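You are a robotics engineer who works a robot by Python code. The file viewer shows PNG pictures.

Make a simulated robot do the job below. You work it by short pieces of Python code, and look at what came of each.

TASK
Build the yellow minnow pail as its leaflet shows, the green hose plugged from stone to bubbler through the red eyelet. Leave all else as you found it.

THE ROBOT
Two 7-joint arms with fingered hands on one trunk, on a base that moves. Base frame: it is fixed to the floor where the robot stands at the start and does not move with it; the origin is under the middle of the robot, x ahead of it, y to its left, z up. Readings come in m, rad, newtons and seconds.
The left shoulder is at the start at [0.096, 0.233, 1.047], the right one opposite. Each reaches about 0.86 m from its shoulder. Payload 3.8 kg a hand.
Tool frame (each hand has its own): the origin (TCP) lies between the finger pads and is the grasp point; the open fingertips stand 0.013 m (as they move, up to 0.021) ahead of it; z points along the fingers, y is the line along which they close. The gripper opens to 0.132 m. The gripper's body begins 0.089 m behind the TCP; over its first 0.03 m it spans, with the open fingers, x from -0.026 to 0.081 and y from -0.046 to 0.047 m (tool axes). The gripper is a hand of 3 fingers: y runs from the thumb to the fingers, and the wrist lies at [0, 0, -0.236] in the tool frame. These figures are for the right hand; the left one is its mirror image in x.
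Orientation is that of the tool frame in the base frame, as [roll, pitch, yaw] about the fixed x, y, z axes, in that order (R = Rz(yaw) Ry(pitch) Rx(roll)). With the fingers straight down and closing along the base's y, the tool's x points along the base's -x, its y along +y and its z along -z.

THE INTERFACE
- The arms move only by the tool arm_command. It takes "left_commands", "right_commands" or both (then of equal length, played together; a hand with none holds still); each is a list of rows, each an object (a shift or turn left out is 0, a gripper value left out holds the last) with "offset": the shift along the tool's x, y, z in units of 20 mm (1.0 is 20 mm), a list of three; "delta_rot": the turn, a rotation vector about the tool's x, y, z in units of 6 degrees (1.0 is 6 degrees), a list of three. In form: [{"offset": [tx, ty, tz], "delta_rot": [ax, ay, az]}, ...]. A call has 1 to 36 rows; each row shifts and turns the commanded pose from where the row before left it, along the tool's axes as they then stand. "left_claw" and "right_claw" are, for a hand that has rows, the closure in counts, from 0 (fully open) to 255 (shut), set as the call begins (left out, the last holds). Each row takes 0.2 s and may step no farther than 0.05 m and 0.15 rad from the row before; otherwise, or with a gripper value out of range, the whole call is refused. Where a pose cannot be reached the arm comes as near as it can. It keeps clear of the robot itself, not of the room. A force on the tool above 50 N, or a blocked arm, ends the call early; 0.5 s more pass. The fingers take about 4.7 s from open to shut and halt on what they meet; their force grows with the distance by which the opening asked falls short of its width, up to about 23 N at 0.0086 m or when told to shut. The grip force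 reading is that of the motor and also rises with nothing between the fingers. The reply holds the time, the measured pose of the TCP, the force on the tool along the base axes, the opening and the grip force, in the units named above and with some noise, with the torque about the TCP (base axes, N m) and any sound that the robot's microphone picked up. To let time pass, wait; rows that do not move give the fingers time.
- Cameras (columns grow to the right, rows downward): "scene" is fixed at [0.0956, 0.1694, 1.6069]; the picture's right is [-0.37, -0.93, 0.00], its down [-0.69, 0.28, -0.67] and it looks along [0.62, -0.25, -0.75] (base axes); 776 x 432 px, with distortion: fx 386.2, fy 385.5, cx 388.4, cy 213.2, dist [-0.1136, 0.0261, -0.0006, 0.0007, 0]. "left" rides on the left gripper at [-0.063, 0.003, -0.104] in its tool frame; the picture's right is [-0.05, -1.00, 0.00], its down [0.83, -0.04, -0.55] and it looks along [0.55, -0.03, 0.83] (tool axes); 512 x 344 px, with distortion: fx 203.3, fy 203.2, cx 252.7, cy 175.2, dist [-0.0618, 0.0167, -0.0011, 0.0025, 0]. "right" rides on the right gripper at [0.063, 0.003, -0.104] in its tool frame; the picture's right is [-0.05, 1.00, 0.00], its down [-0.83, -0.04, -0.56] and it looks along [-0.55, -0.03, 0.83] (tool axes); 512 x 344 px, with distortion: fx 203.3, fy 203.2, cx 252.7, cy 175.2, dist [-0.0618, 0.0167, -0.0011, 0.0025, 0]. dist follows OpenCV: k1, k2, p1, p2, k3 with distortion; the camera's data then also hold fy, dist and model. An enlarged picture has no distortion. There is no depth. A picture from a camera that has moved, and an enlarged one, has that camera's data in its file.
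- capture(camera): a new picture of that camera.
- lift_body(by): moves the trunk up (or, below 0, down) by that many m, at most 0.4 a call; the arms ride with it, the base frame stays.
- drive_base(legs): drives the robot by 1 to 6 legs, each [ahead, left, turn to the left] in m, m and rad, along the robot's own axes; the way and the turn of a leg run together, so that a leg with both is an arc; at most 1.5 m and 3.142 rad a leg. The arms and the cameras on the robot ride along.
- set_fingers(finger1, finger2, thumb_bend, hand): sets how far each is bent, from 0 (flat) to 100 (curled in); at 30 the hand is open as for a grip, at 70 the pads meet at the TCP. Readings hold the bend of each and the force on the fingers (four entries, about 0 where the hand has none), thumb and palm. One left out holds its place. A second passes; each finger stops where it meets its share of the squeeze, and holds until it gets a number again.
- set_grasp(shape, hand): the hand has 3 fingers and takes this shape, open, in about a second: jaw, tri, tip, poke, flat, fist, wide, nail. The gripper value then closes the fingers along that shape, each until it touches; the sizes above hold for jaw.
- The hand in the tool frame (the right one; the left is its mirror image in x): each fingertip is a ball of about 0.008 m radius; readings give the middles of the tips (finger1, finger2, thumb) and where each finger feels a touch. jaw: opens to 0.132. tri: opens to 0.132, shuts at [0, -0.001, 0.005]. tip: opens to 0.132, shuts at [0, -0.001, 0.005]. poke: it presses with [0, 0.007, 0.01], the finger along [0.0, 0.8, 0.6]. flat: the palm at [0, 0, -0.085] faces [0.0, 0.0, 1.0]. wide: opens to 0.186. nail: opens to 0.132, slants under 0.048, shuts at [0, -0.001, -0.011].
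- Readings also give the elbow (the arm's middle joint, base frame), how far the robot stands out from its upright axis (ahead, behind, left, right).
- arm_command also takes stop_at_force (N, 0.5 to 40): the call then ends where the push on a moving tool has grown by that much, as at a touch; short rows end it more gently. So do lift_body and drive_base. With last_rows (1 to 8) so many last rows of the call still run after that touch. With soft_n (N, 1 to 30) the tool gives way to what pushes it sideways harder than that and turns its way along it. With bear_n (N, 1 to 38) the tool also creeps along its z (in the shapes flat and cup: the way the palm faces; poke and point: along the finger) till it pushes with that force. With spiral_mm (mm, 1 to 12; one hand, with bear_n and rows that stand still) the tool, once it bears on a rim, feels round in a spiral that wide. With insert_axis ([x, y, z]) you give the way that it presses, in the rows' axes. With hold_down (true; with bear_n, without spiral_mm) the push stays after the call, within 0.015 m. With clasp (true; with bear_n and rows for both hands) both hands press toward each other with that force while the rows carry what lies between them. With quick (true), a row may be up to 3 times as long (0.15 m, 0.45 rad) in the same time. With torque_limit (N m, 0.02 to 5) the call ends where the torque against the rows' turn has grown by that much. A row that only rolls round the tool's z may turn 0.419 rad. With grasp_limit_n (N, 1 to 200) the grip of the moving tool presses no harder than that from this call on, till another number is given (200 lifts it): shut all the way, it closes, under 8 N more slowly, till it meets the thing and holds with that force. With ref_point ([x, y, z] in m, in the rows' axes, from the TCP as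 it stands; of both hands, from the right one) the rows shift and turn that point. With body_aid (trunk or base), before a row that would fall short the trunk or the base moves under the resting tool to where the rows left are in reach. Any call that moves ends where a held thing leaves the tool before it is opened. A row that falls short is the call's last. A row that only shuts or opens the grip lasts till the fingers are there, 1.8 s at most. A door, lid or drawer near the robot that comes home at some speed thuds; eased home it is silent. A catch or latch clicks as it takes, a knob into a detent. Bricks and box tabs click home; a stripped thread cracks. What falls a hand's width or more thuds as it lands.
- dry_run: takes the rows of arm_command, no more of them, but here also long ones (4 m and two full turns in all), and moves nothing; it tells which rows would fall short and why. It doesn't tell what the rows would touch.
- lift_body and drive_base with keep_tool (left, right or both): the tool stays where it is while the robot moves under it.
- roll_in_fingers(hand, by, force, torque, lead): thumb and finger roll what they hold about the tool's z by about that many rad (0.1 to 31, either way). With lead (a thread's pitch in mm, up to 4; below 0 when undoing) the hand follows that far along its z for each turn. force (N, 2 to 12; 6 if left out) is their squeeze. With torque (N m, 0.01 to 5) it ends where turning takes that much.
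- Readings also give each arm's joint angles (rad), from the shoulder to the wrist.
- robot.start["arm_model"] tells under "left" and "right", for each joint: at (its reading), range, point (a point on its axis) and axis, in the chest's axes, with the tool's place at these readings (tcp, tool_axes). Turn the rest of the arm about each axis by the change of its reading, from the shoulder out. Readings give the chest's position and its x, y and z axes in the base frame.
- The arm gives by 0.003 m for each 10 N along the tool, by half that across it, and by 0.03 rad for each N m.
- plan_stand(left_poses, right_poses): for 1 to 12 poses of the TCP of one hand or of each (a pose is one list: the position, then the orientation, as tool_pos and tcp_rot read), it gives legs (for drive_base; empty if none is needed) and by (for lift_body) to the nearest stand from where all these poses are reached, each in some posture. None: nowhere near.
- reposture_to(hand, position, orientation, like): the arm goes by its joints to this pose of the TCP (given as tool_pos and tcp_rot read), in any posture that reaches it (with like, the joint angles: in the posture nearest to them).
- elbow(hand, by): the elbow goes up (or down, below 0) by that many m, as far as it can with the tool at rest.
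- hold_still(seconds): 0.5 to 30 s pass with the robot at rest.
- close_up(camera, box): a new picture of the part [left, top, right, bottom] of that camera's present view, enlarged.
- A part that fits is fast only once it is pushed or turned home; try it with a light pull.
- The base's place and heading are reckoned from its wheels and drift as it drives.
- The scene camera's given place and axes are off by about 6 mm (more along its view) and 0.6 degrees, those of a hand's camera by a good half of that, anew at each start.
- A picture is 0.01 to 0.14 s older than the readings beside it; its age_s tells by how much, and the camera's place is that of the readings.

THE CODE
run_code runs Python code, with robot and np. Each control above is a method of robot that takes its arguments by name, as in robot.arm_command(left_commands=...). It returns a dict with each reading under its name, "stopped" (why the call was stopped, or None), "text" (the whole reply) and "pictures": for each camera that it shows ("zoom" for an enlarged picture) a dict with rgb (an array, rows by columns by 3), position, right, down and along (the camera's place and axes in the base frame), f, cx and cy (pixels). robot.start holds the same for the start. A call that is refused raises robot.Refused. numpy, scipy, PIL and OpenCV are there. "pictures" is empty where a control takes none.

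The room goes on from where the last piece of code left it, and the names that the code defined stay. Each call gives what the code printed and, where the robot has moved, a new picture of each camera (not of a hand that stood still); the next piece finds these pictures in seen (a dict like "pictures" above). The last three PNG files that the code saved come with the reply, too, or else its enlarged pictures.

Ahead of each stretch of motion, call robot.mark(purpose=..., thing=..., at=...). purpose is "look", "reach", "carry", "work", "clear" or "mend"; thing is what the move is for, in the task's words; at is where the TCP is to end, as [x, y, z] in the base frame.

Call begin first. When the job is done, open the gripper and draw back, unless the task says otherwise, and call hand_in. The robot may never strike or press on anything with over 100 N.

Request:
begin()

```text
The code runs in /workdir/runs/start0.
time: 0.0
left_tool_pos: [0.3475, 0.1336, 1.0614]
left_tcp_rot: [3.141, 0.0, -3.14]
left_wrist_force: [0.4, 0.2, 0.1]
left_wrist_torque: [-0.02, 0.01, -0.03]
left_finger_gap: 0.132
left_finger_force: 0.0
left_shape: jaw
left_bend: [30.0, 30.0, 30.0]
left_finger forces: [0.0, 0.0, 0.1, 0.1, 0.0, 0.0]
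left_fingertips: [[-0.0124, 0.0738, 0.0055], [0.0122, 0.0739, 0.0046], [0.0001, -0.0749, 0.0035]]
left_joint angles: [2.356, 1.183, -0.909, 2.068, -0.901, 1.932, 0.049]
left_elbow: [0.3381, 0.4072, 1.1749]
right_tool_pos: [0.3506, -0.1221, 1.0136]
right_tcp_rot: [3.141, 0.003, -3.142]
right_wrist_force: [-0.5, -0.4, 0.0]
right_wrist_torque: [0.01, 0.03, 0.03]
right_finger_gap: 0.1319
right_finger_force: 0.0
right_shape: jaw
right_bend: [30.0, 30.0, 30.0]
right_finger forces: [0.0, 0.0, 0.1, 0.0, 0.1, 0.0]
right_fingertips: [[0.0123, 0.074, 0.0052], [-0.0123, 0.0739, 0.0052], [-0.0003, -0.075, 0.0038]]
right_joint angles: [2.089, 1.037, -0.696, 2.154, 2.105, -2.011, 0.187]
right_elbow: [0.3762, -0.3859, 1.1087]
trunk travel left (down, up): [-0.337, 0.145]
robot x, y, heading: [-0.0002, 0.0021, -0.002]
stands out: [0.444, 0.28, 0.478, 0.459]
chest position: [0.0473, -0.001, 1.0362]
chest axes: [[0.865, 0.0, -0.5018], [0.0, 1.0, 0.0], [0.5018, 0.0, 0.865]]
at 0 s; pictures: scene, right, left
```

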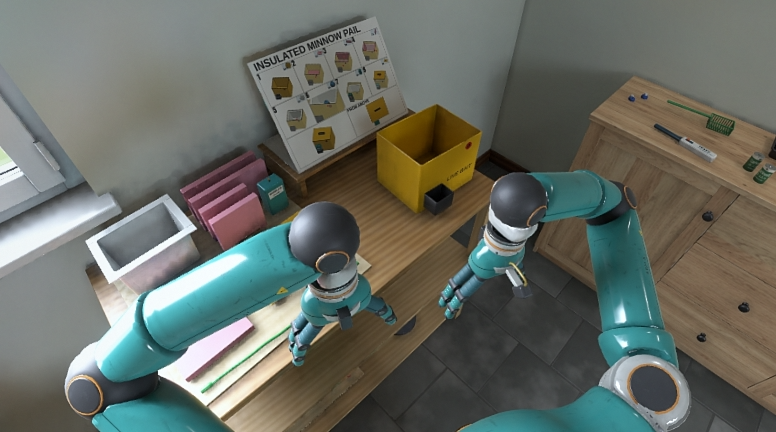

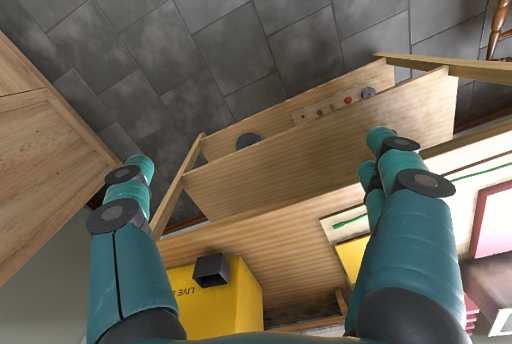

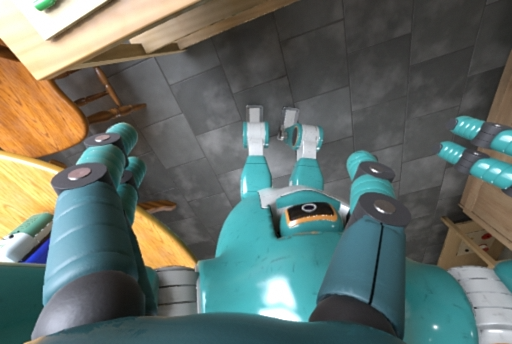

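```python
from PIL import Image
import numpy as np, os
def save(p,name):
    Image.fromarray(p['rgb'] if isinstance(p,dict) else p).save(name)
def zoom(cam,box,name):
    r=robot.close_up(camera=cam,box=box)
    p=r['pictures']['zoom']; save(p,name); return p
z=zoom('scene',[240,5,420,185],'z1.png')
print(z['rgb'].shape,{k:v for k,v in z.items() if k!='rgb'})
z=zoom('scene',[350,85,510,235],'z2.png')
z=zoom('scene',[70,130,310,310],'z3.png')
print(robot.start.keys())
print(robot.start['arm_model'])
```

```text
(436, 776, 3) {'position': array([0.0956, 0.1694, 1.6069]), 'right': array([-0.3743, -0.9273,  0.    ]), 'down': array([-0.6917,  0.2792, -0.6661]), 'along': array([ 0.6177, -0.2493, -0.7459]), 'f': 882.1, 'cx': 529.0, 'cy': 500.5, 'age_s': 0.073}
dict_keys(['stopped', 'text', 'time', 'left_tool_pos', 'left_tcp_rot', 'left_wrist_force', 'left_wrist_torque', 'left_finger_gap', 'left_finger_force', 'left_shape', 'left_bend', 'left_finger forces', 'left_fingertips', 'left_joint angles', 'left_elbow', 'right_tool_pos', 'right_tcp_rot', 'right_wrist_force', 'right_wrist_torque', 'right_finger_gap', 'right_finger_force', 'right_shape', 'right_bend', 'right_finger forces', 'right_fingertips', 'right_joint angles', 'right_elbow', 'trunk travel left (down, up)', 'robot x, y, heading', 'stands out', 'chest position', 'chest axes', 'pictures', 'arm_model'])
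{'left': {'at': [2.3555, 1.18264, -0.91001, 2.06787, -0.90076, 1.93138, 0.04957], 'range': [[-1.15192, 2.96706], [-0.40143, 2.56563], [-2.56563, 2.56563], [0.03491, 2.51327], [-2.86234, 2.86234], [-2.00713, 2.00713], [-3.00197, 3.00197]], 'point': [[0.02, 0.1739, 0.0], [0.0344, 0.2326, 0.0333], [0.0779, 0.2912, 0.0968], [0.1793, 0.406, 0.2652], [0.1703, 0.3224, 0.3188], [0.1266, 0.1333, 0.376], [0.1542, 0.1333, 0.3285]], 'axis': [[0.0, -0.9553, -0.2955], [-0.7066, -0.2091, 0.676], [-0.4494, -0.6053, -0.657], [0.8933, -0.3063, -0.3289], [0.2162, 0.9344, -0.283], [0.8636, -0.0478, 0.502], [-0.5025, 0.0006, 0.8646]], 'slides': [False, False, False, False, False, False, False], 'tcp': [0.2453, 0.1332, 0.1717], 'tool_axes': [[-0.8646, -0.0017, -0.5025], [-0.0012, 1.0, -0.0014], [0.5025, -0.0006, -0.8646]]}, 'right': {'at': [2.08986, 1.03742, -0.69621, 2.15304, 2.10504, -2.0101, 0.18588], 'range': [[-1.15192, 2.96706], [-0.40143, 2.56563], [-2.56563, 2.56563], [0.03491, 2.51327], [-2.86234, 2.86234], [-2.00713, 2.00713], [-3.00197, 3.00197]], 'point': [[0.02, -0.1739, 0.0], [0.0377, -0.2339, 0.0292], [0.0999, -0.2855, 0.0823], [0.2447, -0.3849, 0.227], [0.2264, -0.3018, 0.279], [0.1538, -0.1218, 0.3362], [0.1815, -0.1218, 0.2887]], 'axis': [[0.0, -0.9553, 0.2955], [0.4961, -0.2566, -0.8295], [0.6427, -0.5339, 0.5495], [-0.7661, -0.4537, 0.4553], [-0.3586, 0.8896, 0.283], [0.8492, 0.1849, 0.4947], [0.5034, -0.0002, -0.864]], 'slides': [False, False, False, False, False, False, False], 'tcp': [0.2728, -0.1218, 0.132], 'tool_axes': [[-0.864, 0.0, -0.5034], [0.0001, 1.0, -0.0002], [0.5034, -0.0002, -0.864]]}}
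at 0 s; pictures: z1.png, z2.png, z3.png
```

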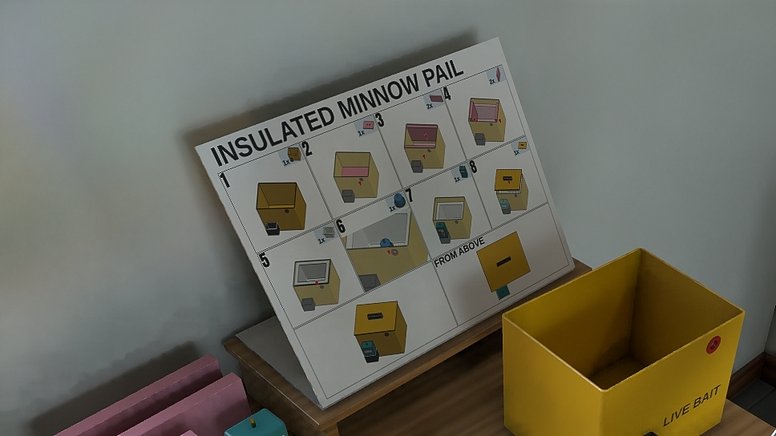

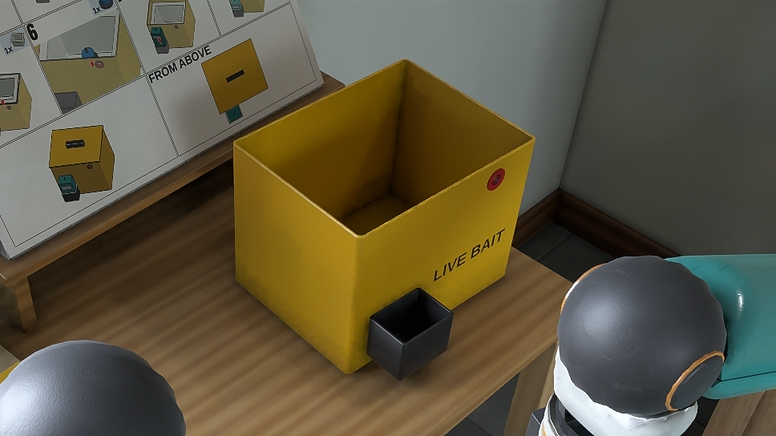

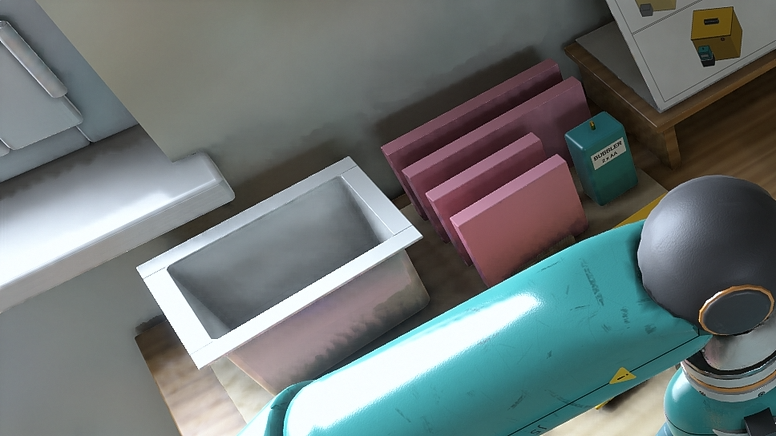

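```python
z=zoom('scene',[255,45,345,105],'z1.png')
z=zoom('scene',[320,25,410,95],'z2.png')
z=zoom('scene',[270,80,360,140],'z3.png')
```

```text
at 0 s; pictures: z1.png, z2.png, z3.png
```

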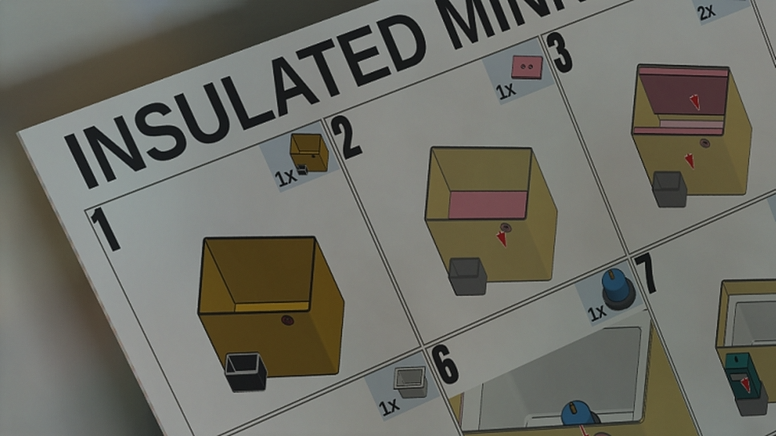

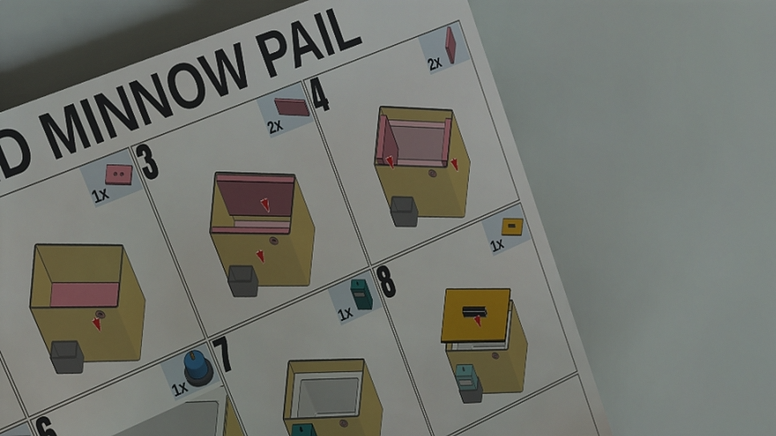

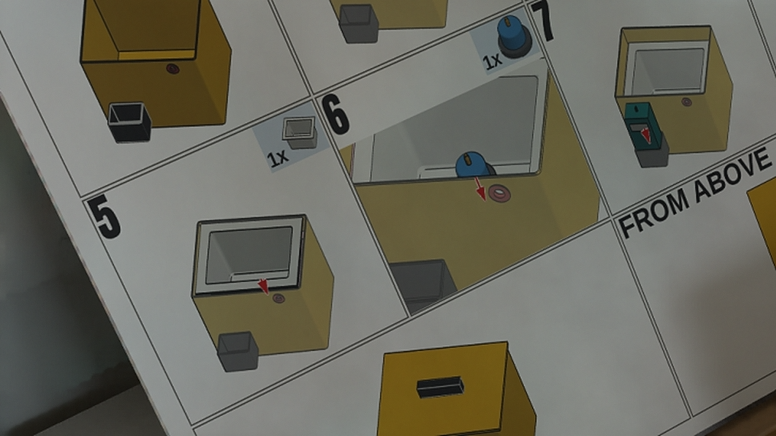

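```python
z=zoom('scene',[295,85,405,170],'z1.png')
z=zoom('scene',[150,280,340,420],'z2.png')
z=zoom('right',[300,130,512,344],'z3.png')
```

```text
at 0 s; pictures: z1.png, z2.png, z3.png
```

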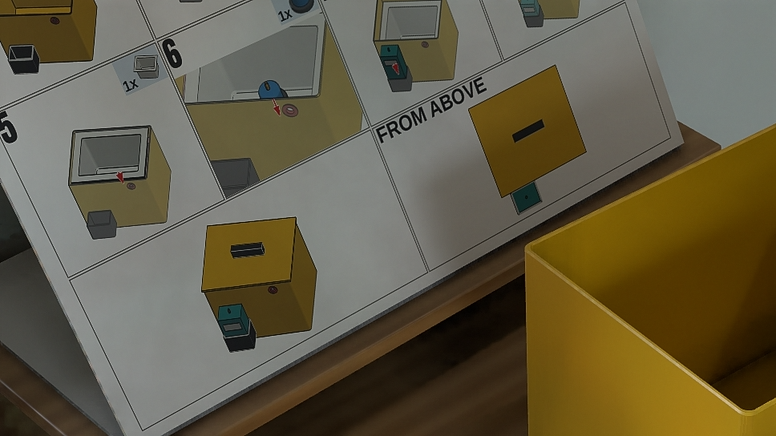

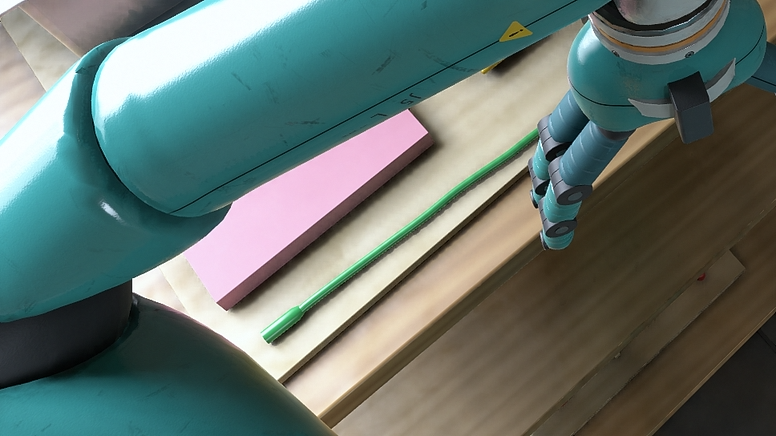

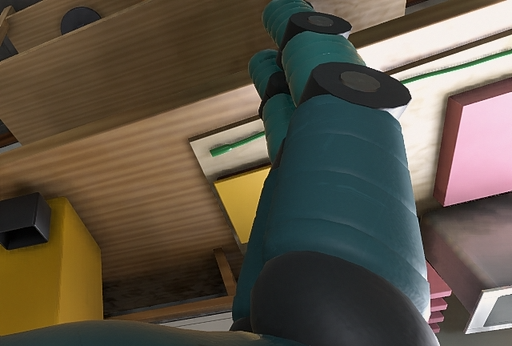

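```python
import cv2
from scipy.spatial.transform import Rotation as Rot
np.set_printoptions(precision=4,suppress=True,linewidth=160)
P0=robot.start['pictures']
for k,p in P0.items():
    print(k,{a:b for a,b in p.items() if a!='rgb'})
def ray(p,u,v):
    fx=p['f']; fy=p.get('fy',fx)
    if 'dist' in p and p['dist'] is not None:
        K=np.array([[fx,0,p['cx']],[0,fy,p['cy']],[0,0,1.]])
        xy=cv2.undistortPointsIter(np.array([[[u,v]]],float),K,np.array(p['dist'],float),None,None,(cv2.TERM_CRITERIA_COUNT|cv2.TERM_CRITERIA_EPS,100,1e-9))[0,0]
    else:
        xy=[(u-p['cx'])/fx,(v-p['cy'])/fy]
    d=np.array(p['along'])+xy[0]*np.array(p['right'])+xy[1]*np.array(p['down'])
    return np.array(p['position'],float),d/np.linalg.norm(d)
def onz(p,u,v,z):
    o,d=ray(p,u,v); return o+d*(z-o[2])/d[2]
def tri(*obs):
    A=np.zeros((3,3));b=np.zeros(3);R=[]
    for p,u,v in obs:
        o,d=ray(p,u,v);M=np.eye(3)-np.outer(d,d);A+=M;b+=M@o;R.append((o,M))
    x=np.linalg.solve(A,b)
    return x,[round(float(np.linalg.norm(M@(x-o))),4) for o,M in R]
def proj(p,X):
    X=np.atleast_2d(X)-np.array(p['position'])
    c=np.stack([X@np.array(p['right']),X@np.array(p['down']),X@np.array(p['along'])],1)
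    fx=p['f']; fy=p.get('fy',fx)
    K=np.array([[fx,0,p['cx']],[0,fy,p['cy']],[0,0,1.]])
    d=np.array(p['dist'],float) if p.get('dist') is not None else np.zeros(5)
    return cv2.projectPoints(c,np.zeros(3),np.zeros(3),K,d)[0][:,0]
zS=zoom('scene',[350,85,510,235],'z1.png')
zR=zoom('right',[150,225,300,344],'z2.png')
zL=zoom('left',[0,0,200,130],'z3.png')
```

```text
scene {'position': array([0.0956, 0.1694, 1.6069]), 'right': array([-0.3743, -0.9273,  0.    ]), 'down': array([-0.6917,  0.2792, -0.6661]), 'along': array([ 0.6177, -0.2493, -0.7459]), 'f': 386.2, 'cx': 388.4, 'cy': 213.2, 'fy': 385.5, 'dist': array([-0.1136,  0.0261, -0.0006,  0.0007,  0.    ]), 'model': 'radial', 'age_s': 0.073}
right {'position': array([ 0.288 , -0.1205,  1.1154]), 'right': array([ 0.0525,  0.9987, -0.0005]), 'down': array([ 0.8298, -0.0434,  0.5565]), 'along': array([ 0.5557, -0.0296, -0.8309]), 'f': 203.3, 'cx': 252.7, 'cy': 175.2, 'fy': 203.2, 'dist': array([-0.0618,  0.0167, -0.0011,  0.0025,  0.    ]), 'model': 'radial', 'age_s': 0.036}
left {'position': array([0.4111, 0.1371, 1.164 ]), 'right': array([ 0.0539, -0.9986,  0.0014]), 'down': array([-0.831 , -0.044 ,  0.5546]), 'along': array([-0.5538, -0.031 , -0.8321]), 'f': 203.3, 'cx': 252.7, 'cy': 175.2, 'fy': 203.2, 'dist': array([-0.0618,  0.0167, -0.0011,  0.0025,  0.    ]), 'model': 'radial', 'age_s': 0.049}
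at 0 s; pictures: z1.png, z2.png, z3.png
```

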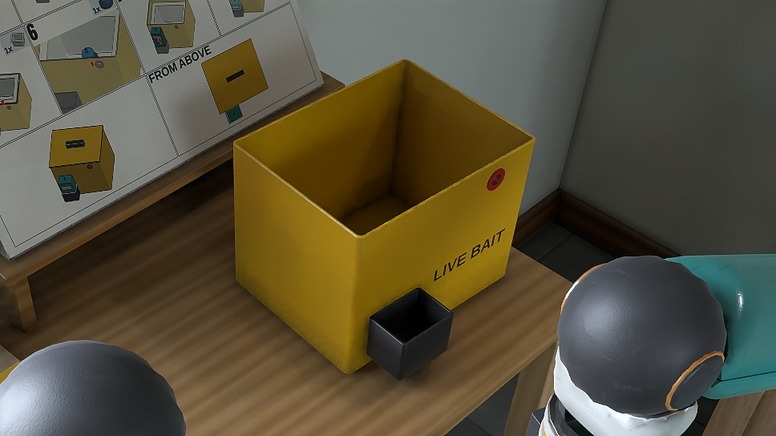

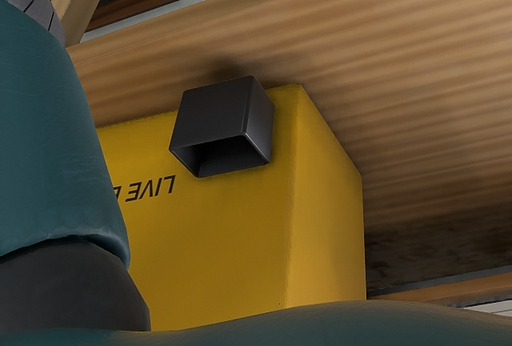

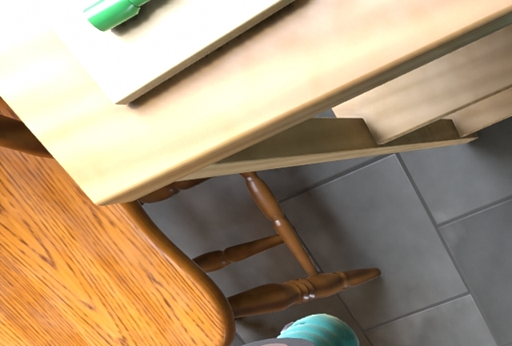

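```python
for n,a,b in [('FLbot',(348,374),(301,85)),('BLbot',(237,282),(362,176)),('h outL',(404,344),(245,133)),('h outR',(453,314),(169,149)),('h inL',(370,317),(270,162)),('h inR',(419,288),(197,178)),('h botL',(399,380),(253,76)),('h botR',(447,349),(184,91))]:
    print(n,tri((zS,*a),(zR,*b)))
zS2=zoom('scene',[150,280,340,420],'z2.png')
print('hose end',tri((zS2,266,336),(zL,95,19)))
print('board corner',tri((zS2,282,384),(zL,116,103)))
```

```text
FLbot (array([ 0.7256, -0.173 ,  0.8125]), [0.0039, 0.0039])
BLbot (array([ 0.8899, -0.1212,  0.8107]), [0.0053, 0.0053])
h outL (array([ 0.6866, -0.2081,  0.8793]), [0.0044, 0.0044])
h outR (array([ 0.7011, -0.2678,  0.8821]), [0.0055, 0.0055])
h inL (array([ 0.7299, -0.1943,  0.879 ]), [0.0043, 0.0043])
h inR (array([ 0.7438, -0.2541,  0.8829]), [0.0056, 0.0056])
h botL (array([ 0.6882, -0.2088,  0.8281]), [0.0045, 0.0045])
h botR (array([ 0.7051, -0.2701,  0.8293]), [0.0049, 0.0049])
hose end (array([0.4421, 0.4338, 0.82  ]), [0.0004, 0.0004])
board corner (array([0.4021, 0.4216, 0.84  ]), [0.0033, 0.0033])
at 0 s; pictures: z2.png
```

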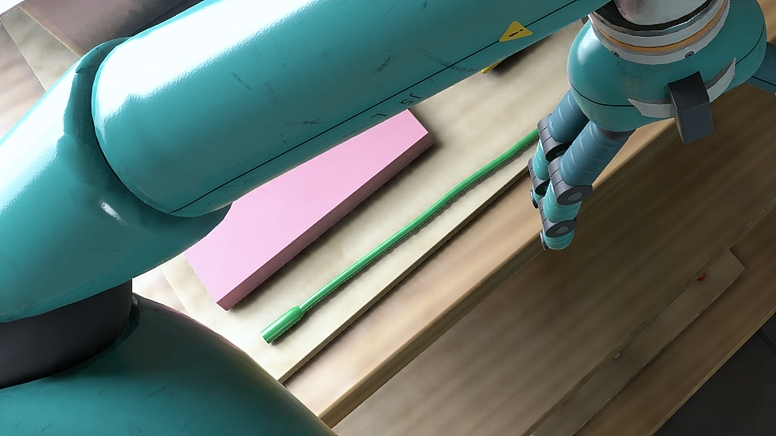

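```python
def ortho(p,z,xr,yr,res=0.0015,name='o.png',grid=0.1):
    xs=np.arange(xr[1],xr[0],-res); ys=np.arange(yr[1],yr[0],-res)
    X,Y=np.meshgrid(xs,ys,indexing='ij')
    pts=np.stack([X.ravel(),Y.ravel(),np.full(X.size,z)],1)
    D=pts-np.array(p['position'])
    c=np.stack([D@np.array(p['right']),D@np.array(p['down']),D@np.array(p['along'])],1)
    x=c[:,0]/c[:,2];y=c[:,1]/c[:,2]
    bad=(c[:,2]<=0.01)|(x*x+y*y>4)
    if p.get('dist') is not None:
        k1,k2,p1,p2,k3=p['dist'];r2=x*x+y*y;f=1+k1*r2+k2*r2*r2
        x,y=x*f+2*p1*x*y+p2*(r2+2*x*x),y*f+p1*(r2+2*y*y)+2*p2*x*y
    u=x*p['f']+p['cx'];v=y*p.get('fy',p['f'])+p['cy']
    u[bad]=-1
    im=cv2.remap(p['rgb'],u.reshape(X.shape).astype('f4'),v.reshape(X.shape).astype('f4'),cv2.INTER_CUBIC)
    im=np.ascontiguousarray(im)
    if grid:
      for gx in np.arange(np.ceil(xr[0]/grid)*grid,xr[1],grid):
        r=int(round((xr[1]-gx)/res));cv2.line(im,(0,r),(im.shape[1],r),(0,255,255),1);cv2.putText(im,'%.2f'%gx,(2,r-2),0,0.35,(255,255,0))
      for gy in np.arange(np.ceil(yr[0]/grid)*grid,yr[1],grid):
        r=int(round((yr[1]-gy)/res));cv2.line(im,(r,0),(r,im.shape[0]),(0,255,255),1);cv2.putText(im,'%.2f'%gy,(r+2,10),0,0.35,(255,255,0))
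    save(im,name)
ortho(P0['scene'],0.81,(0.0,1.2),(-1.2,0.8),0.002)
for n,a in [('FL',(359,237)),('FR',(535,137)),('BR',(405,59)),('BL',(233,141))]:
    print(n,[onz(zS,*a,z) for z in (0.97,0.98,0.99)])
print(onz(zS,348,374,0.81),onz(zS,237,282,0.81),onz(zS,505,276,0.81))
zz=zoom('scene',[580,65,776,200],'z1.png')
zz=zoom('right',[200,60,420,180],'z2.png')
```

```text
FL [array([ 0.7409, -0.1784,  0.97  ]), array([ 0.7307, -0.1729,  0.98  ]), array([ 0.7206, -0.1674,  0.99  ])]
FR [array([ 0.8091, -0.3976,  0.97  ]), array([ 0.7979, -0.3887,  0.98  ]), array([ 0.7867, -0.3798,  0.99  ])]
BR [array([ 0.9773, -0.3427,  0.97  ]), array([ 0.9635, -0.3346,  0.98  ]), array([ 0.9496, -0.3266,  0.99  ])]
BL [array([ 0.9121, -0.1255,  0.97  ]), array([ 0.8993, -0.1208,  0.98  ]), array([ 0.8864, -0.1162,  0.99  ])]
[ 0.7248 -0.1701  0.81  ] [ 0.8863 -0.1163  0.81  ] [ 0.7888 -0.3824  0.81  ]
at 0 s; pictures: o.png, z1.png, z2.png
```

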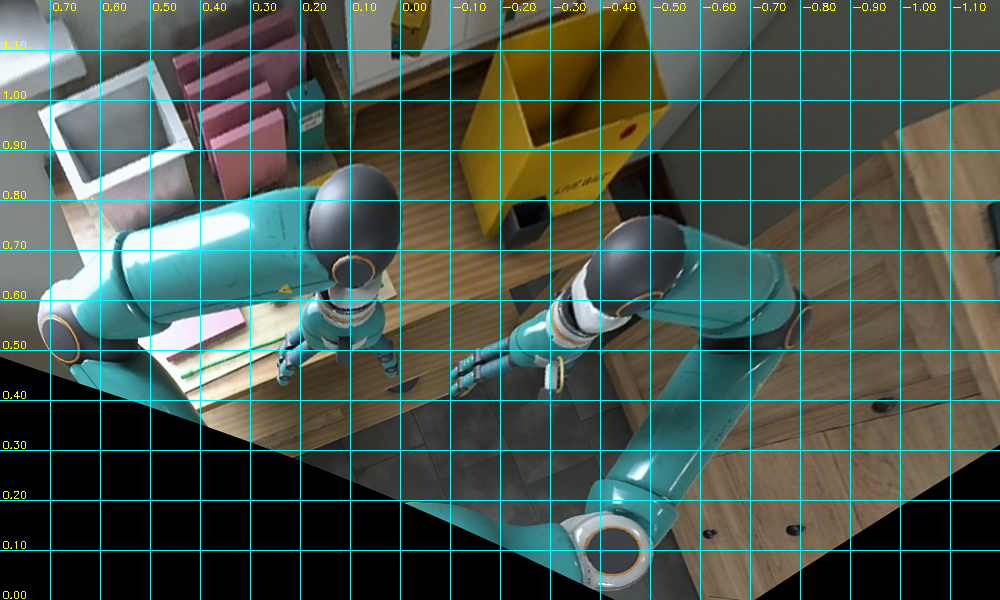

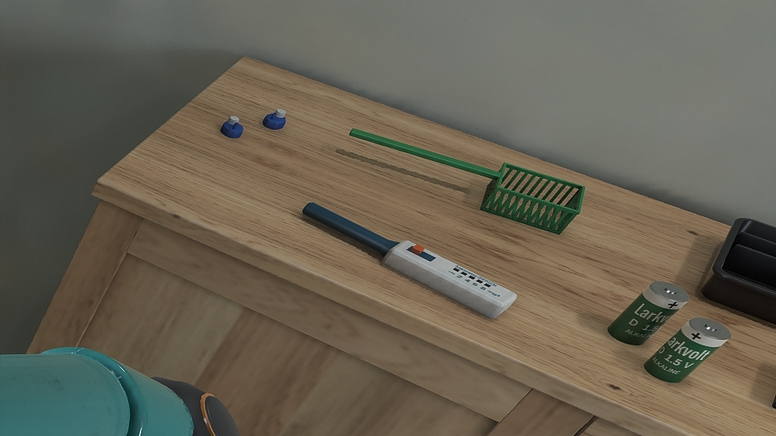

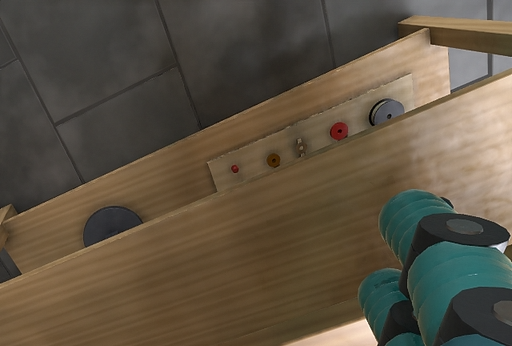

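```python
zE=zoom('scene',[450,130,490,160],'z1.png')
zB=zoom('scene',[170,140,300,255],'z2.png')
zz=zoom('left',[150,60,400,260],'z3.png')
print(zE['f'],zB['f'])
```

```text
5368.1 1403.9
at 0 s; pictures: z1.png, z2.png, z3.png
```

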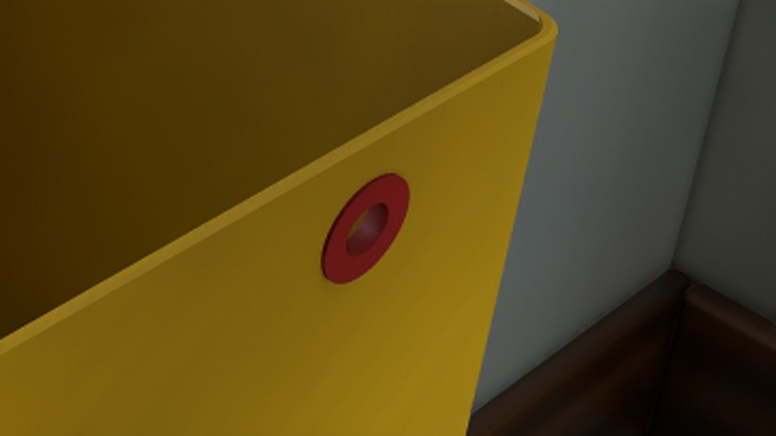

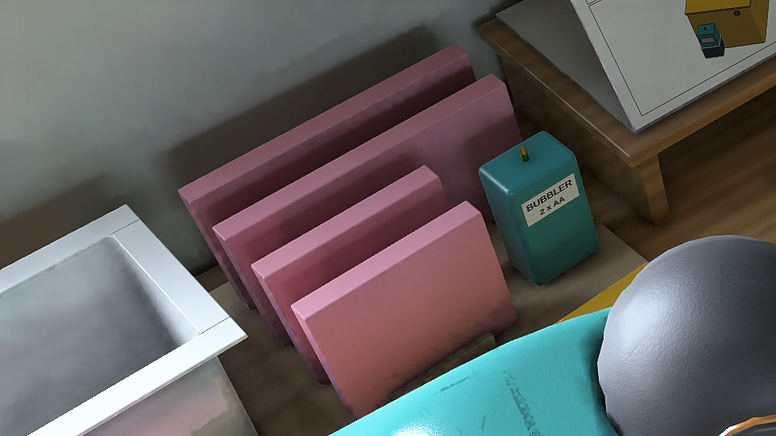

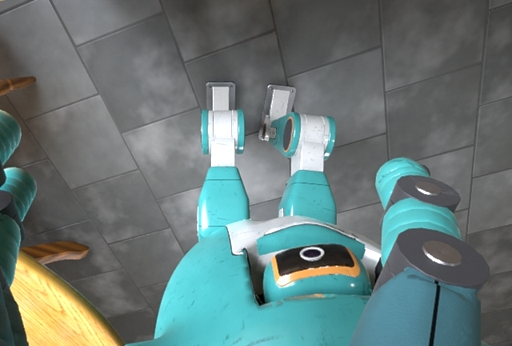

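```python
def height(p,bot,top,zb):
    b=onz(p,*bot,zb); o,d=ray(p,*top)
    t=((b-o)[:2]@d[:2])/(d[:2]@d[:2]); return b,o+t*d
print(height(zB,(518,322),(480,212),0.82))
print(height(zB,(355,419),(303,318),0.82))
print('bub',height(zB,(538,286),(510,196),0.82),height(zB,(598,247),(574,152),0.82))
for n,c in dict(s1=[(291,305),(303,318),(480,212),(467,201)],s2=[(251,265),(263,277),(438,176),(426,166)],l1=[(213,228),(224,240),(503,82),(491,73)],l2=[(178,190),(188,201),(468,52),(457,44)]).items():
    q=np.array([onz(zB,*a,0.937) for a in c]);print(n,q.mean(0),np.linalg.norm(q[1]-q[2]),np.linalg.norm(q[0]-q[1]),np.degrees(np.arctan2(*(q[2]-q[1])[[0,1]]*[1,-1])))
zLi=zoom('scene',[70,130,310,310],'z3.png')
q=np.array([onz(zLi,*a,0.94) for a in [(136,268),(198,368),(423,236),(349,156)]]);print(q,q.mean(0),np.linalg.norm(q[1]-q[2]),np.linalg.norm(q[0]-q[1]))
print('knee',onz(zz,222,112,0.45),'toe',onz(zz,222,83,0.03),onz(zz,280,86,0.03))
print('floor panel',[onz(zS2,*a,0.84) for a in [(218,303),(429,133),(409,108)]])
print('cab',[onz(P0['scene'],*a,z) for z in (0.75,0.85) for a in [(590,114),(776,205)]], onz(P0['scene'],535,250,0),onz(P0['scene'],760,420,0))
AM=robot.start['arm_model']
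def fk_chest(h,q):
    m=AM[h];T=np.eye(4);pts=[]
    for i in range(7):
        a=np.array(m['axis'][i]);a=a/np.linalg.norm(a);p=np.array(m['point'][i])
        pts.append((T@np.r_[p,1])[:3])
        R=Rot.from_rotvec(a*(q[i]-m['at'][i])).as_matrix();Ti=np.eye(4);Ti[:3,:3]=R;Ti[:3,3]=p-R@p;T=T@Ti
    return (T@np.r_[m['tcp'],1])[:3],T[:3,:3]@np.array(m['tool_axes']).T,np.array(pts)
s=robot.start
C=np.array(s['chest axes']).T;cp=np.array(s['chest position'])
for h in('left','right'):
    p,R,pts=fk_chest(h,s[h+'_joint angles']);print(h,C@p+cp,Rot.from_matrix(C@R).as_euler('xyz'));print(pts@C.T+cp)
```

```text
(array([0.8286, 0.2247, 0.82  ]), array([0.8287, 0.2232, 0.934 ]))
(array([0.7829, 0.3444, 0.82  ]), array([0.7833, 0.3428, 0.9269]))
bub (array([0.8583, 0.2046, 0.82  ]), array([0.8584, 0.2028, 0.9141])) (array([0.8811, 0.1545, 0.82  ]), array([0.881 , 0.1525, 0.9187]))
s1 [0.8062 0.2847 0.937 ] 0.1284587895466462 0.015256125703602852 24.064663031627152
s2 [0.8515 0.3057 0.937 ] 0.12837232429037865 0.015258948529696842 24.201097631966885
l1 [0.915  0.2874 0.937 ] 0.21700274042559867 0.015536186629884083 24.949544482481418
l2 [0.9604 0.3068 0.937 ] 0.2179709174388928 0.014947523312341313 24.025180739405183
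[[0.8307 0.6337 0.94  ]
 [0.6837 0.5664 0.94  ]
 [0.7687 0.3724 0.94  ]
 [0.9181 0.4406 0.94  ]] [0.8003 0.5033 0.94  ] 0.21177252734701427 0.16172545905117827
knee [0.1621 0.1132 0.45  ] toe [0.113 0.105 0.03 ] [ 0.1136 -0.0864  0.03  ]
floor panel [array([0.468 , 0.4563, 0.84  ]), array([0.5387, 0.3046, 0.84  ]), array([0.5652, 0.3157, 0.84  ])]
cab [array([ 1.    , -1.0768,  0.75  ]), array([ 0.3499, -1.3408,  0.75  ]), array([ 0.8945, -0.9314,  0.85  ]), array([ 0.3202, -1.1646,  0.85  ])] [ 0.9004 -0.9805  0.    ] [-0.1927 -1.3468  0.    ]
left [0.3456 0.1323 1.062 ] [-3.1408  0.0023 -3.1406]
[[0.0646 0.1729 1.0262]
 [0.0938 0.2316 1.0478]
 [0.1632 0.2902 1.0809]
 [0.3353 0.4051 1.1758]
 [0.3544 0.3215 1.2267]
 [0.3451 0.1325 1.2983]
 [0.3453 0.1325 1.2433]]
right [ 0.3494 -0.123   1.0131] [-3.1401  0.0017  3.1414]
[[ 0.0646 -0.1749  1.0262]
 [ 0.0946 -0.2349  1.0425]
 [ 0.175  -0.2865  1.0572]
 [ 0.373  -0.3858  1.1095]
 [ 0.3832 -0.3027  1.1636]
 [ 0.3489 -0.1227  1.2495]
 [ 0.349  -0.1228  1.1945]]
at 0 s; pictures: z3.png
```

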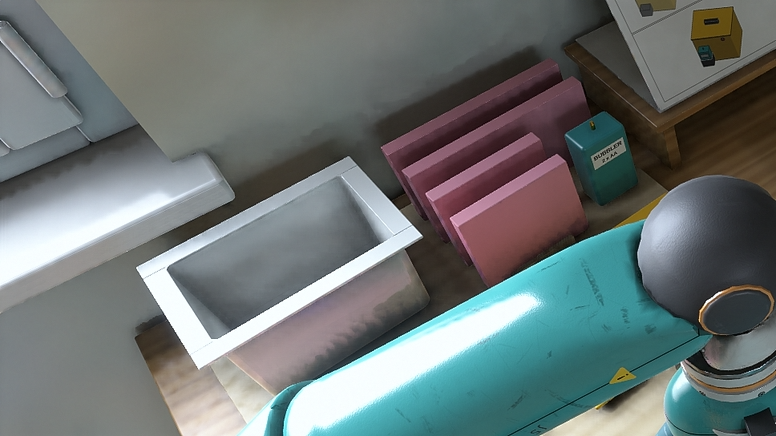

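```python
TH=np.radians(24.2);U=np.array([np.cos(TH),np.sin(TH),0]);V=np.array([-np.sin(TH),np.cos(TH),0]);Z=np.array([0,0,1.])
def uv(p): return np.array([p[:2]@U[:2],p[:2]@V[:2]]+list(p[2:]))
def pose(p,yawdeg): return [float(a) for a in p]+[np.pi,0,float((np.pi+np.radians(yawdeg)+np.pi)%(2*np.pi)-np.pi)]
def ps(l=None,r=None):
    kw={}
    if l:kw['left_poses']=l
    if r:kw['right_poses']=r
    x=robot.plan_stand(**kw);print(x['text'][:400]); return x
x=ps([pose([0.96,0.307,0.92],24-90),pose([0.96,0.307,1.05],24-90)])
print(x.keys())
ps([pose([0.96,0.307,0.92],24-90),pose([0.9,-0.23,1.11],17-90)])
ps([pose([0.6,0.424,0.83],24-90),pose([0.845,-0.25,1.03],17),pose([0.845,-0.25,0.83],17)])
ps([pose([0.8,0.503,0.92],24-90),pose([0.845,-0.25,1.12],17-90),pose([0.845,-0.25,0.93],17-90)])
ps([pose([0.85,0.305,0.92],24-90),pose([0.845,-0.35,1.12],17),pose([0.845,-0.35,0.93],17)])
ps(None,[pose([0.85,0.305,0.92],24+90),pose([0.845,-0.35,1.12],17),pose([0.845,-0.35,0.93],17)])
ps([pose([0.6,0.424,0.83],24-90)])
```

```text
legs: [[0.225, 0.0, 0.0], [0.0, 0.0, -1.047]]
by: 0.1
dict_keys(['stopped', 'text', 'legs', 'by', 'pictures'])
legs: [[0.225, 0.0, 0.0], [0.0, 0.0, -1.047]]
by: 0.1
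legs: [[0.3, -0.225, 0.0], [0.0, 0.0, -0.262]]
by: 0.0
legs: [[0.225, 0.0, 0.0], [0.0, 0.0, -1.047]]
by: 0.1
legs: [[0.3, -0.225, 0.0], [0.0, 0.0, -0.524]]
by: 0.1
legs: [[0.225, 0.0, 0.0], [0.0, 0.0, 1.047]]
by: 0.1
legs: [[0.075, 0.0, 0.0]]
by: 0.0
at 0 s; pictures: scene
```

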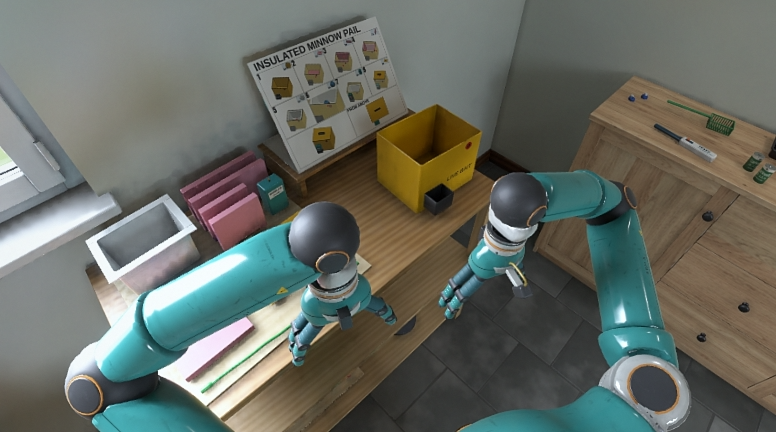

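```python
def bright(p,name,g=0.6):
    save((255*(p['rgb']/255.)**g).astype('u1'),name)
z5=zoom('scene',[278,92,318,132],'z1.png');bright(z5,'z1.png')
z6=zoom('scene',[300,78,350,122],'z2.png');bright(z6,'z2.png')
z7=zoom('scene',[80,190,205,295],'z3.png')
```

```text
at 0 s; pictures: z1.png, z2.png, z3.png
```

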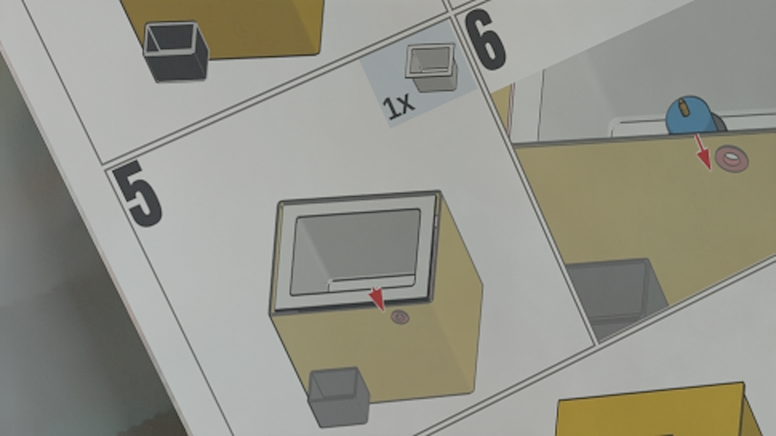

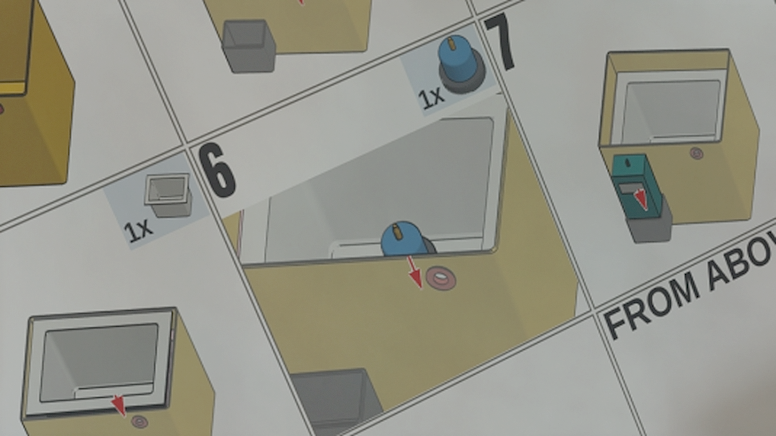

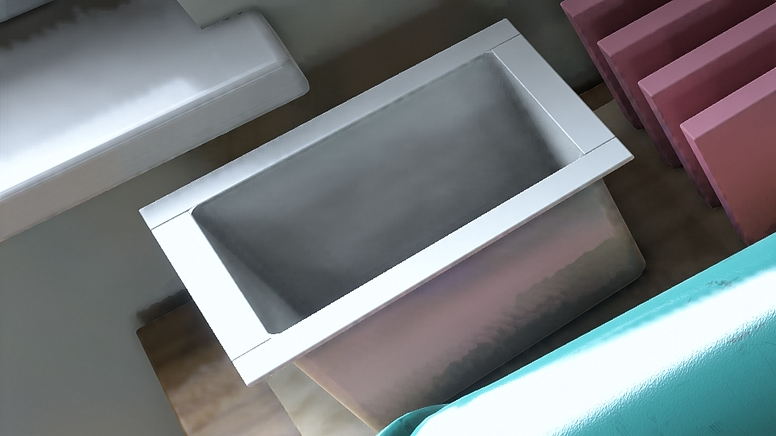

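```python
T0={}
for n,b in dict(pail=[365,95,495,222],rack=[170,140,300,255],liner=[80,190,205,295],fp=[160,300,280,405],hose=[220,290,330,380],mid=[250,165,380,285],tb=[440,150,520,230]).items():
    T0[n]=robot.close_up(camera='scene',box=b)['pictures']['zoom']
from scipy.optimize import least_squares
def Rdown(yawdeg): return Rot.from_euler('xyz',[np.pi,0,np.pi+np.radians(yawdeg)]).as_matrix()
def ik(h,p,R,C,cp,q0):
    lo,hi=np.array(AM[h]['range']).T
    pc=C.T@(np.array(p)-cp);Rc=C.T@R
    def f(q):
        a,b,_=fk_chest(h,q)
        return np.r_[a-pc,0.3*Rot.from_matrix(b@Rc.T).as_rotvec(),0.001*(q-q0)]
    r=least_squares(f,np.clip(q0,lo+0.03,hi-0.03),bounds=(lo+0.02,hi-0.02),max_nfev=60)
    return r.x,np.linalg.norm(r.fun[:6])
def stand(x,y,hd,dz):
    Rz=Rot.from_euler('z',hd,degrees=True).as_matrix()
    return Rz@np.array(s['chest axes']).T, Rz@np.array(s['chest position'])+[x,y,dz]
LP=[('fp',[0.6,0.424,0.83],114),('fpup',[0.6,0.424,1.02],114),('pail lo',[0.845,-0.25,0.83],17),('l2',[0.96,0.307,0.915],114),('l2up',[0.96,0.307,1.06],114),('back',[0.915,-0.228,1.1],107),('front',[0.775,-0.272,1.1],107),('rt',[0.875,-0.347,1.1],17),('lt',[0.815,-0.153,1.1],17),('liner',[0.8,0.503,0.91],114),('linerup',[0.8,0.503,1.06],114)]
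RP=[('eye',[0.82,-0.32,0.96],17),('hose',[0.59,0.06,0.825],114),('lid',[0.845,-0.25,1.02],17)]
for st in [(0.3,-0.15,-30,0.1),(0.3,-0.15,-15,0.1),(0.27,-0.09,-30,0.1),(0.29,-0.11,-20,0.1)]:
    Cc,cc=stand(*st);print(st,uv(np.array(st[:2])))
    for h,PP in(('left',LP),('right',RP)):
        for n,p,y in PP:
            q,e=ik(h,p,Rdown(y),Cc,cc,np.array(s[h+'_joint angles']));print('  ',h,n,np.round(q,2),round(e,4))
```

```text
(0.3, -0.15, -30, 0.1) [ 0.2121 -0.2598]
   left fp [ 0.48  2.26 -2.06  1.84 -2.31 -0.62  1.61] 0.0
   left fpup [ 0.07  2.55 -2.05  1.78  0.76  1.16 -1.47] 0.0001
   left pail lo [ 1.76  1.13 -1.31  1.78 -1.65  1.41  0.31] 0.0
   left l2 [ 1.71  2.04 -1.71  1.16 -1.06  1.28  0.36] 0.0
   left l2up [ 1.93  2.05 -1.38  0.99 -1.35  1.77  0.37] 0.0
   left back [ 2.27  1.2  -1.29  1.39 -1.31  1.85  1.57] 0.0
   left front [ 2.4   1.16 -1.33  1.79 -1.14  1.74  2.03] 0.0
   left rt [ 2.31  0.86 -1.26  1.17 -1.36  1.85  0.12] 0.0
   left lt [ 2.15  1.48 -1.07  1.93 -1.16  1.87  0.28] 0.0
   left liner [ 2.26  2.41 -2.15  0.9  -1.25  1.41 -0.16] 0.0
   left linerup [ 2.03  2.34 -1.59  0.7  -1.41  1.79 -0.24] 0.0
   right eye [ 2.16  0.31 -1.19  1.07  1.55 -1.7  -1.16] 0.0
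   right hose [ 2.46 -0.38 -1.57  1.24  1.8  -1.16 -2.  ] 0.0284
   right lid [ 2.37  0.03 -1.18  0.61  1.61 -1.75 -1.29] 0.0001
(0.3, -0.15, -15, 0.1) [ 0.2121 -0.2598]
   left fp [ 1.66  2.55 -2.08  1.92 -1.23  0.8   0.17] 0.0
   left fpup [ 2.12  2.55 -1.57  1.62 -1.35  1.85  0.22] 0.063
   left pail lo [ 1.91  0.72 -1.39  1.46 -1.63  1.43  0.15] 0.0
   left l2 [ 1.72  1.64 -1.38  1.03 -1.3   1.45  0.47] 0.0
   left l2up [ 2.05  1.61 -1.3   0.84 -1.48  1.82  0.41] 0.0
   left back [ 2.38  0.74 -1.36  1.   -1.32  1.81  1.37] 0.0
   left front [ 2.47  0.78 -1.38  1.5  -1.15  1.7   1.85] 0.0
   left rt [ 2.45  0.35 -1.34  0.59 -1.36  1.83 -0.21] 0.0
   left lt [ 2.25  1.08 -1.14  1.68 -1.25  1.86  0.17] 0.0
   left liner [ 1.69  2.03 -1.8   1.02 -0.95  1.26 -0.07] 0.0
   left linerup [ 1.92  2.04 -1.41  0.83 -1.36  1.77 -0.06] 0.0
   right eye [ 1.99  0.7  -1.1   1.47  1.54 -1.75 -0.93] 0.0
   right hose [ 2.13 -0.27 -1.43  1.26  1.47 -1.45 -1.84] 0.0
   right lid [ 2.18  0.49 -1.11  1.18  1.59 -1.81 -0.95] 0.0
(0.27, -0.09, -30, 0.1) [ 0.2094 -0.1928]
   left fp [ 0.33  2.36 -1.78  2.04 -2.28 -0.48  1.66] 0.0
   left fpup [-1.13  2.55 -1.59  1.95  1.34  1.78 -1.79] 0.0122
   left pail lo [ 1.84  0.94 -1.35  1.49 -1.62  1.41  0.21] 0.0
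   left l2 [ 1.7   1.95 -1.59  1.19 -1.13  1.31  0.52] 0.0
   left l2up [ 1.94  1.94 -1.33  1.02 -1.38  1.78  0.51] 0.0
   left back [ 2.32  0.97 -1.35  1.05 -1.36  1.84  1.44] 0.0
   left front [ 2.4   0.97 -1.36  1.51 -1.2   1.75  1.92] 0.0
   left rt [ 2.39  0.57 -1.36  0.62 -1.4   1.85 -0.15] 0.0
   left lt [ 2.19  1.29 -1.12  1.71 -1.25  1.88  0.24] 0.0
   left liner [ 2.06  2.39 -2.06  1.17 -1.17  1.31  0.05] 0.0
   left linerup [ 2.03  2.39 -1.54  1.01 -1.38  1.78  0.04] 0.0
   right eye [ 2.16  0.32 -1.21  0.86  1.54 -1.68 -1.38] 0.0
   right hose [ 2.15 -0.33 -1.43  1.22  1.48 -1.45 -2.07] 0.0
   right lid [ 2.41 -0.05 -1.29  0.2   1.68 -1.73 -1.62] 0.003
(0.29, -0.11, -20, 0.1) [ 0.2194 -0.2192]
   left fp [ 1.34  2.55 -2.03  2.04 -1.04  0.56  0.12] 0.0
   left fpup [ 2.22  2.55 -1.56  1.64 -1.39  1.99  0.35] 0.0948
   left pail lo [ 1.91  0.73 -1.39  1.4  -1.62  1.42  0.17] 0.0
   left l2 [ 1.71  1.75 -1.43  1.16 -1.26  1.4   0.56] 0.0
   left l2up [ 2.    1.73 -1.28  1.   -1.44  1.81  0.52] 0.0
   left back [ 2.37  0.75 -1.37  0.93 -1.33  1.82  1.38] 0.0
   left front [ 2.46  0.78 -1.39  1.43 -1.17  1.72  1.86] 0.0
   left rt [ 2.47  0.23 -1.39  0.24 -1.38  1.85 -0.36] 0.0005
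   left lt [ 2.25  1.09 -1.15  1.65 -1.26  1.86  0.21] 0.0
   left liner [ 1.82  2.18 -1.9   1.2  -1.04  1.24  0.05] 0.0
   left linerup [ 1.97  2.21 -1.47  1.04 -1.34  1.76  0.07] 0.0
   right eye [ 2.03  0.64 -1.13  1.32  1.54 -1.74 -1.09] 0.0
   right hose [ 2.11 -0.22 -1.44  1.36  1.46 -1.46 -1.88] 0.0
   right lid [ 2.21  0.42 -1.14  1.03  1.58 -1.79 -1.12] 0.0
at 0 s; pictures: 036_zoom.png, 037_zoom.png, 038_zoom.png
```

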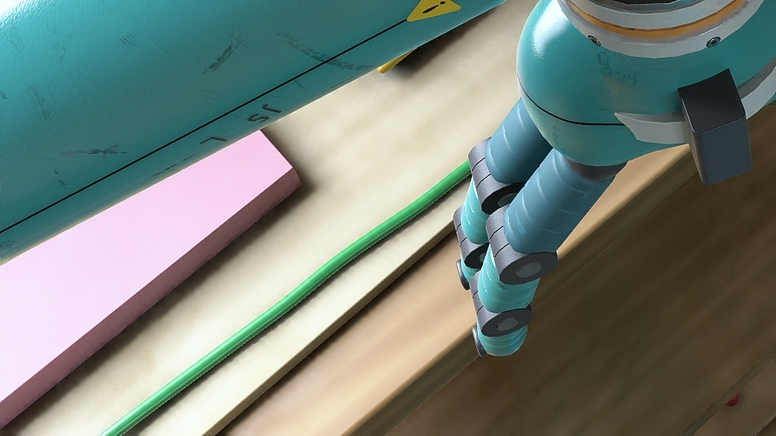

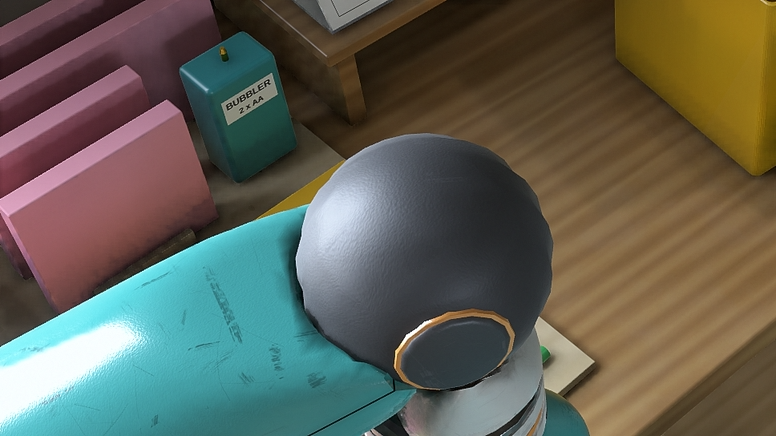

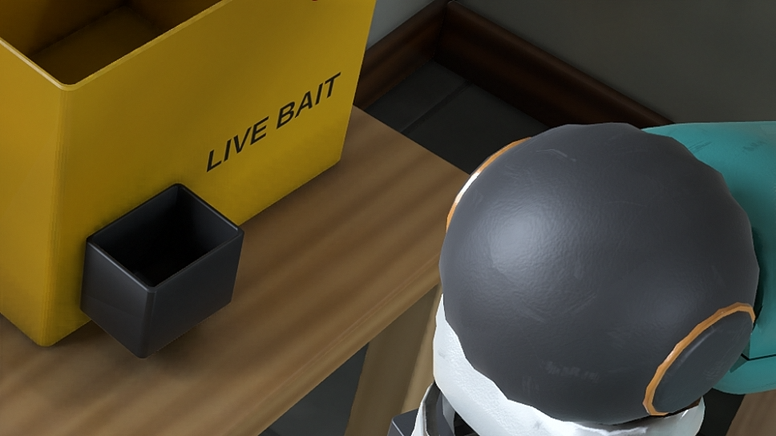

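```python
LP2=[x for x in LP if x[0] in('fp','l2up','back','rt','lt','linerup','liner')]+[('fpup',[0.61,0.41,0.97],114)]
res=[]
for v in(-0.26,-0.30,-0.34):
  for hd in(-25,-18,-10,-3):
    b=0.215*U+v*V;Cc,cc=stand(b[0],b[1],hd,0.1);o=[]
    for n,p,y in LP2:
        q,e=ik('left',p,Rdown(y),Cc,cc,np.array(s['left_joint angles']));o.append((e,q[3],q[1]))
    o=np.array(o);print(v,hd,b[:2],'err',o[:,0].max().round(4),LP2[o[:,0].argmax()][0],'min elbow',o[:,1].min().round(2),LP2[o[:,1].argmin()][0],'j2',o[:,2].max().round(2))
```

```text
-0.26 -25 [ 0.3027 -0.149 ] err 0.0095 fpup min elbow 0.8 linerup j2 2.55
-0.26 -18 [ 0.3027 -0.149 ] err 0.0522 fpup min elbow 0.77 rt j2 2.55
-0.26 -10 [ 0.3027 -0.149 ] err 0.0255 fpup min elbow 0.19 rt j2 2.55
-0.26 -3 [ 0.3027 -0.149 ] err 0.0279 rt min elbow 0.19 rt j2 2.46
-0.3 -25 [ 0.3191 -0.1855] err 0.0001 fpup min elbow 0.49 linerup j2 2.55
-0.3 -18 [ 0.3191 -0.1855] err 0.0243 fpup min elbow 0.6 linerup j2 2.55
-0.3 -10 [ 0.3191 -0.1855] err 0.0274 fpup min elbow 0.62 linerup j2 2.55
-0.3 -3 [ 0.3191 -0.1855] err 0.0004 rt min elbow 0.25 rt j2 2.49
-0.34 -25 [ 0.3355 -0.222 ] err 0.0133 linerup min elbow 0.19 linerup j2 2.55
-0.34 -18 [ 0.3355 -0.222 ] err 0.0071 linerup min elbow 0.19 linerup j2 2.55
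-0.34 -10 [ 0.3355 -0.222 ] err 0.0201 fpup min elbow 0.19 linerup j2 2.55
-0.34 -3 [ 0.3355 -0.222 ] err 0.0071 linerup min elbow 0.19 linerup j2 2.51
at 0 s; pictures: none, as the robot has not moved
```

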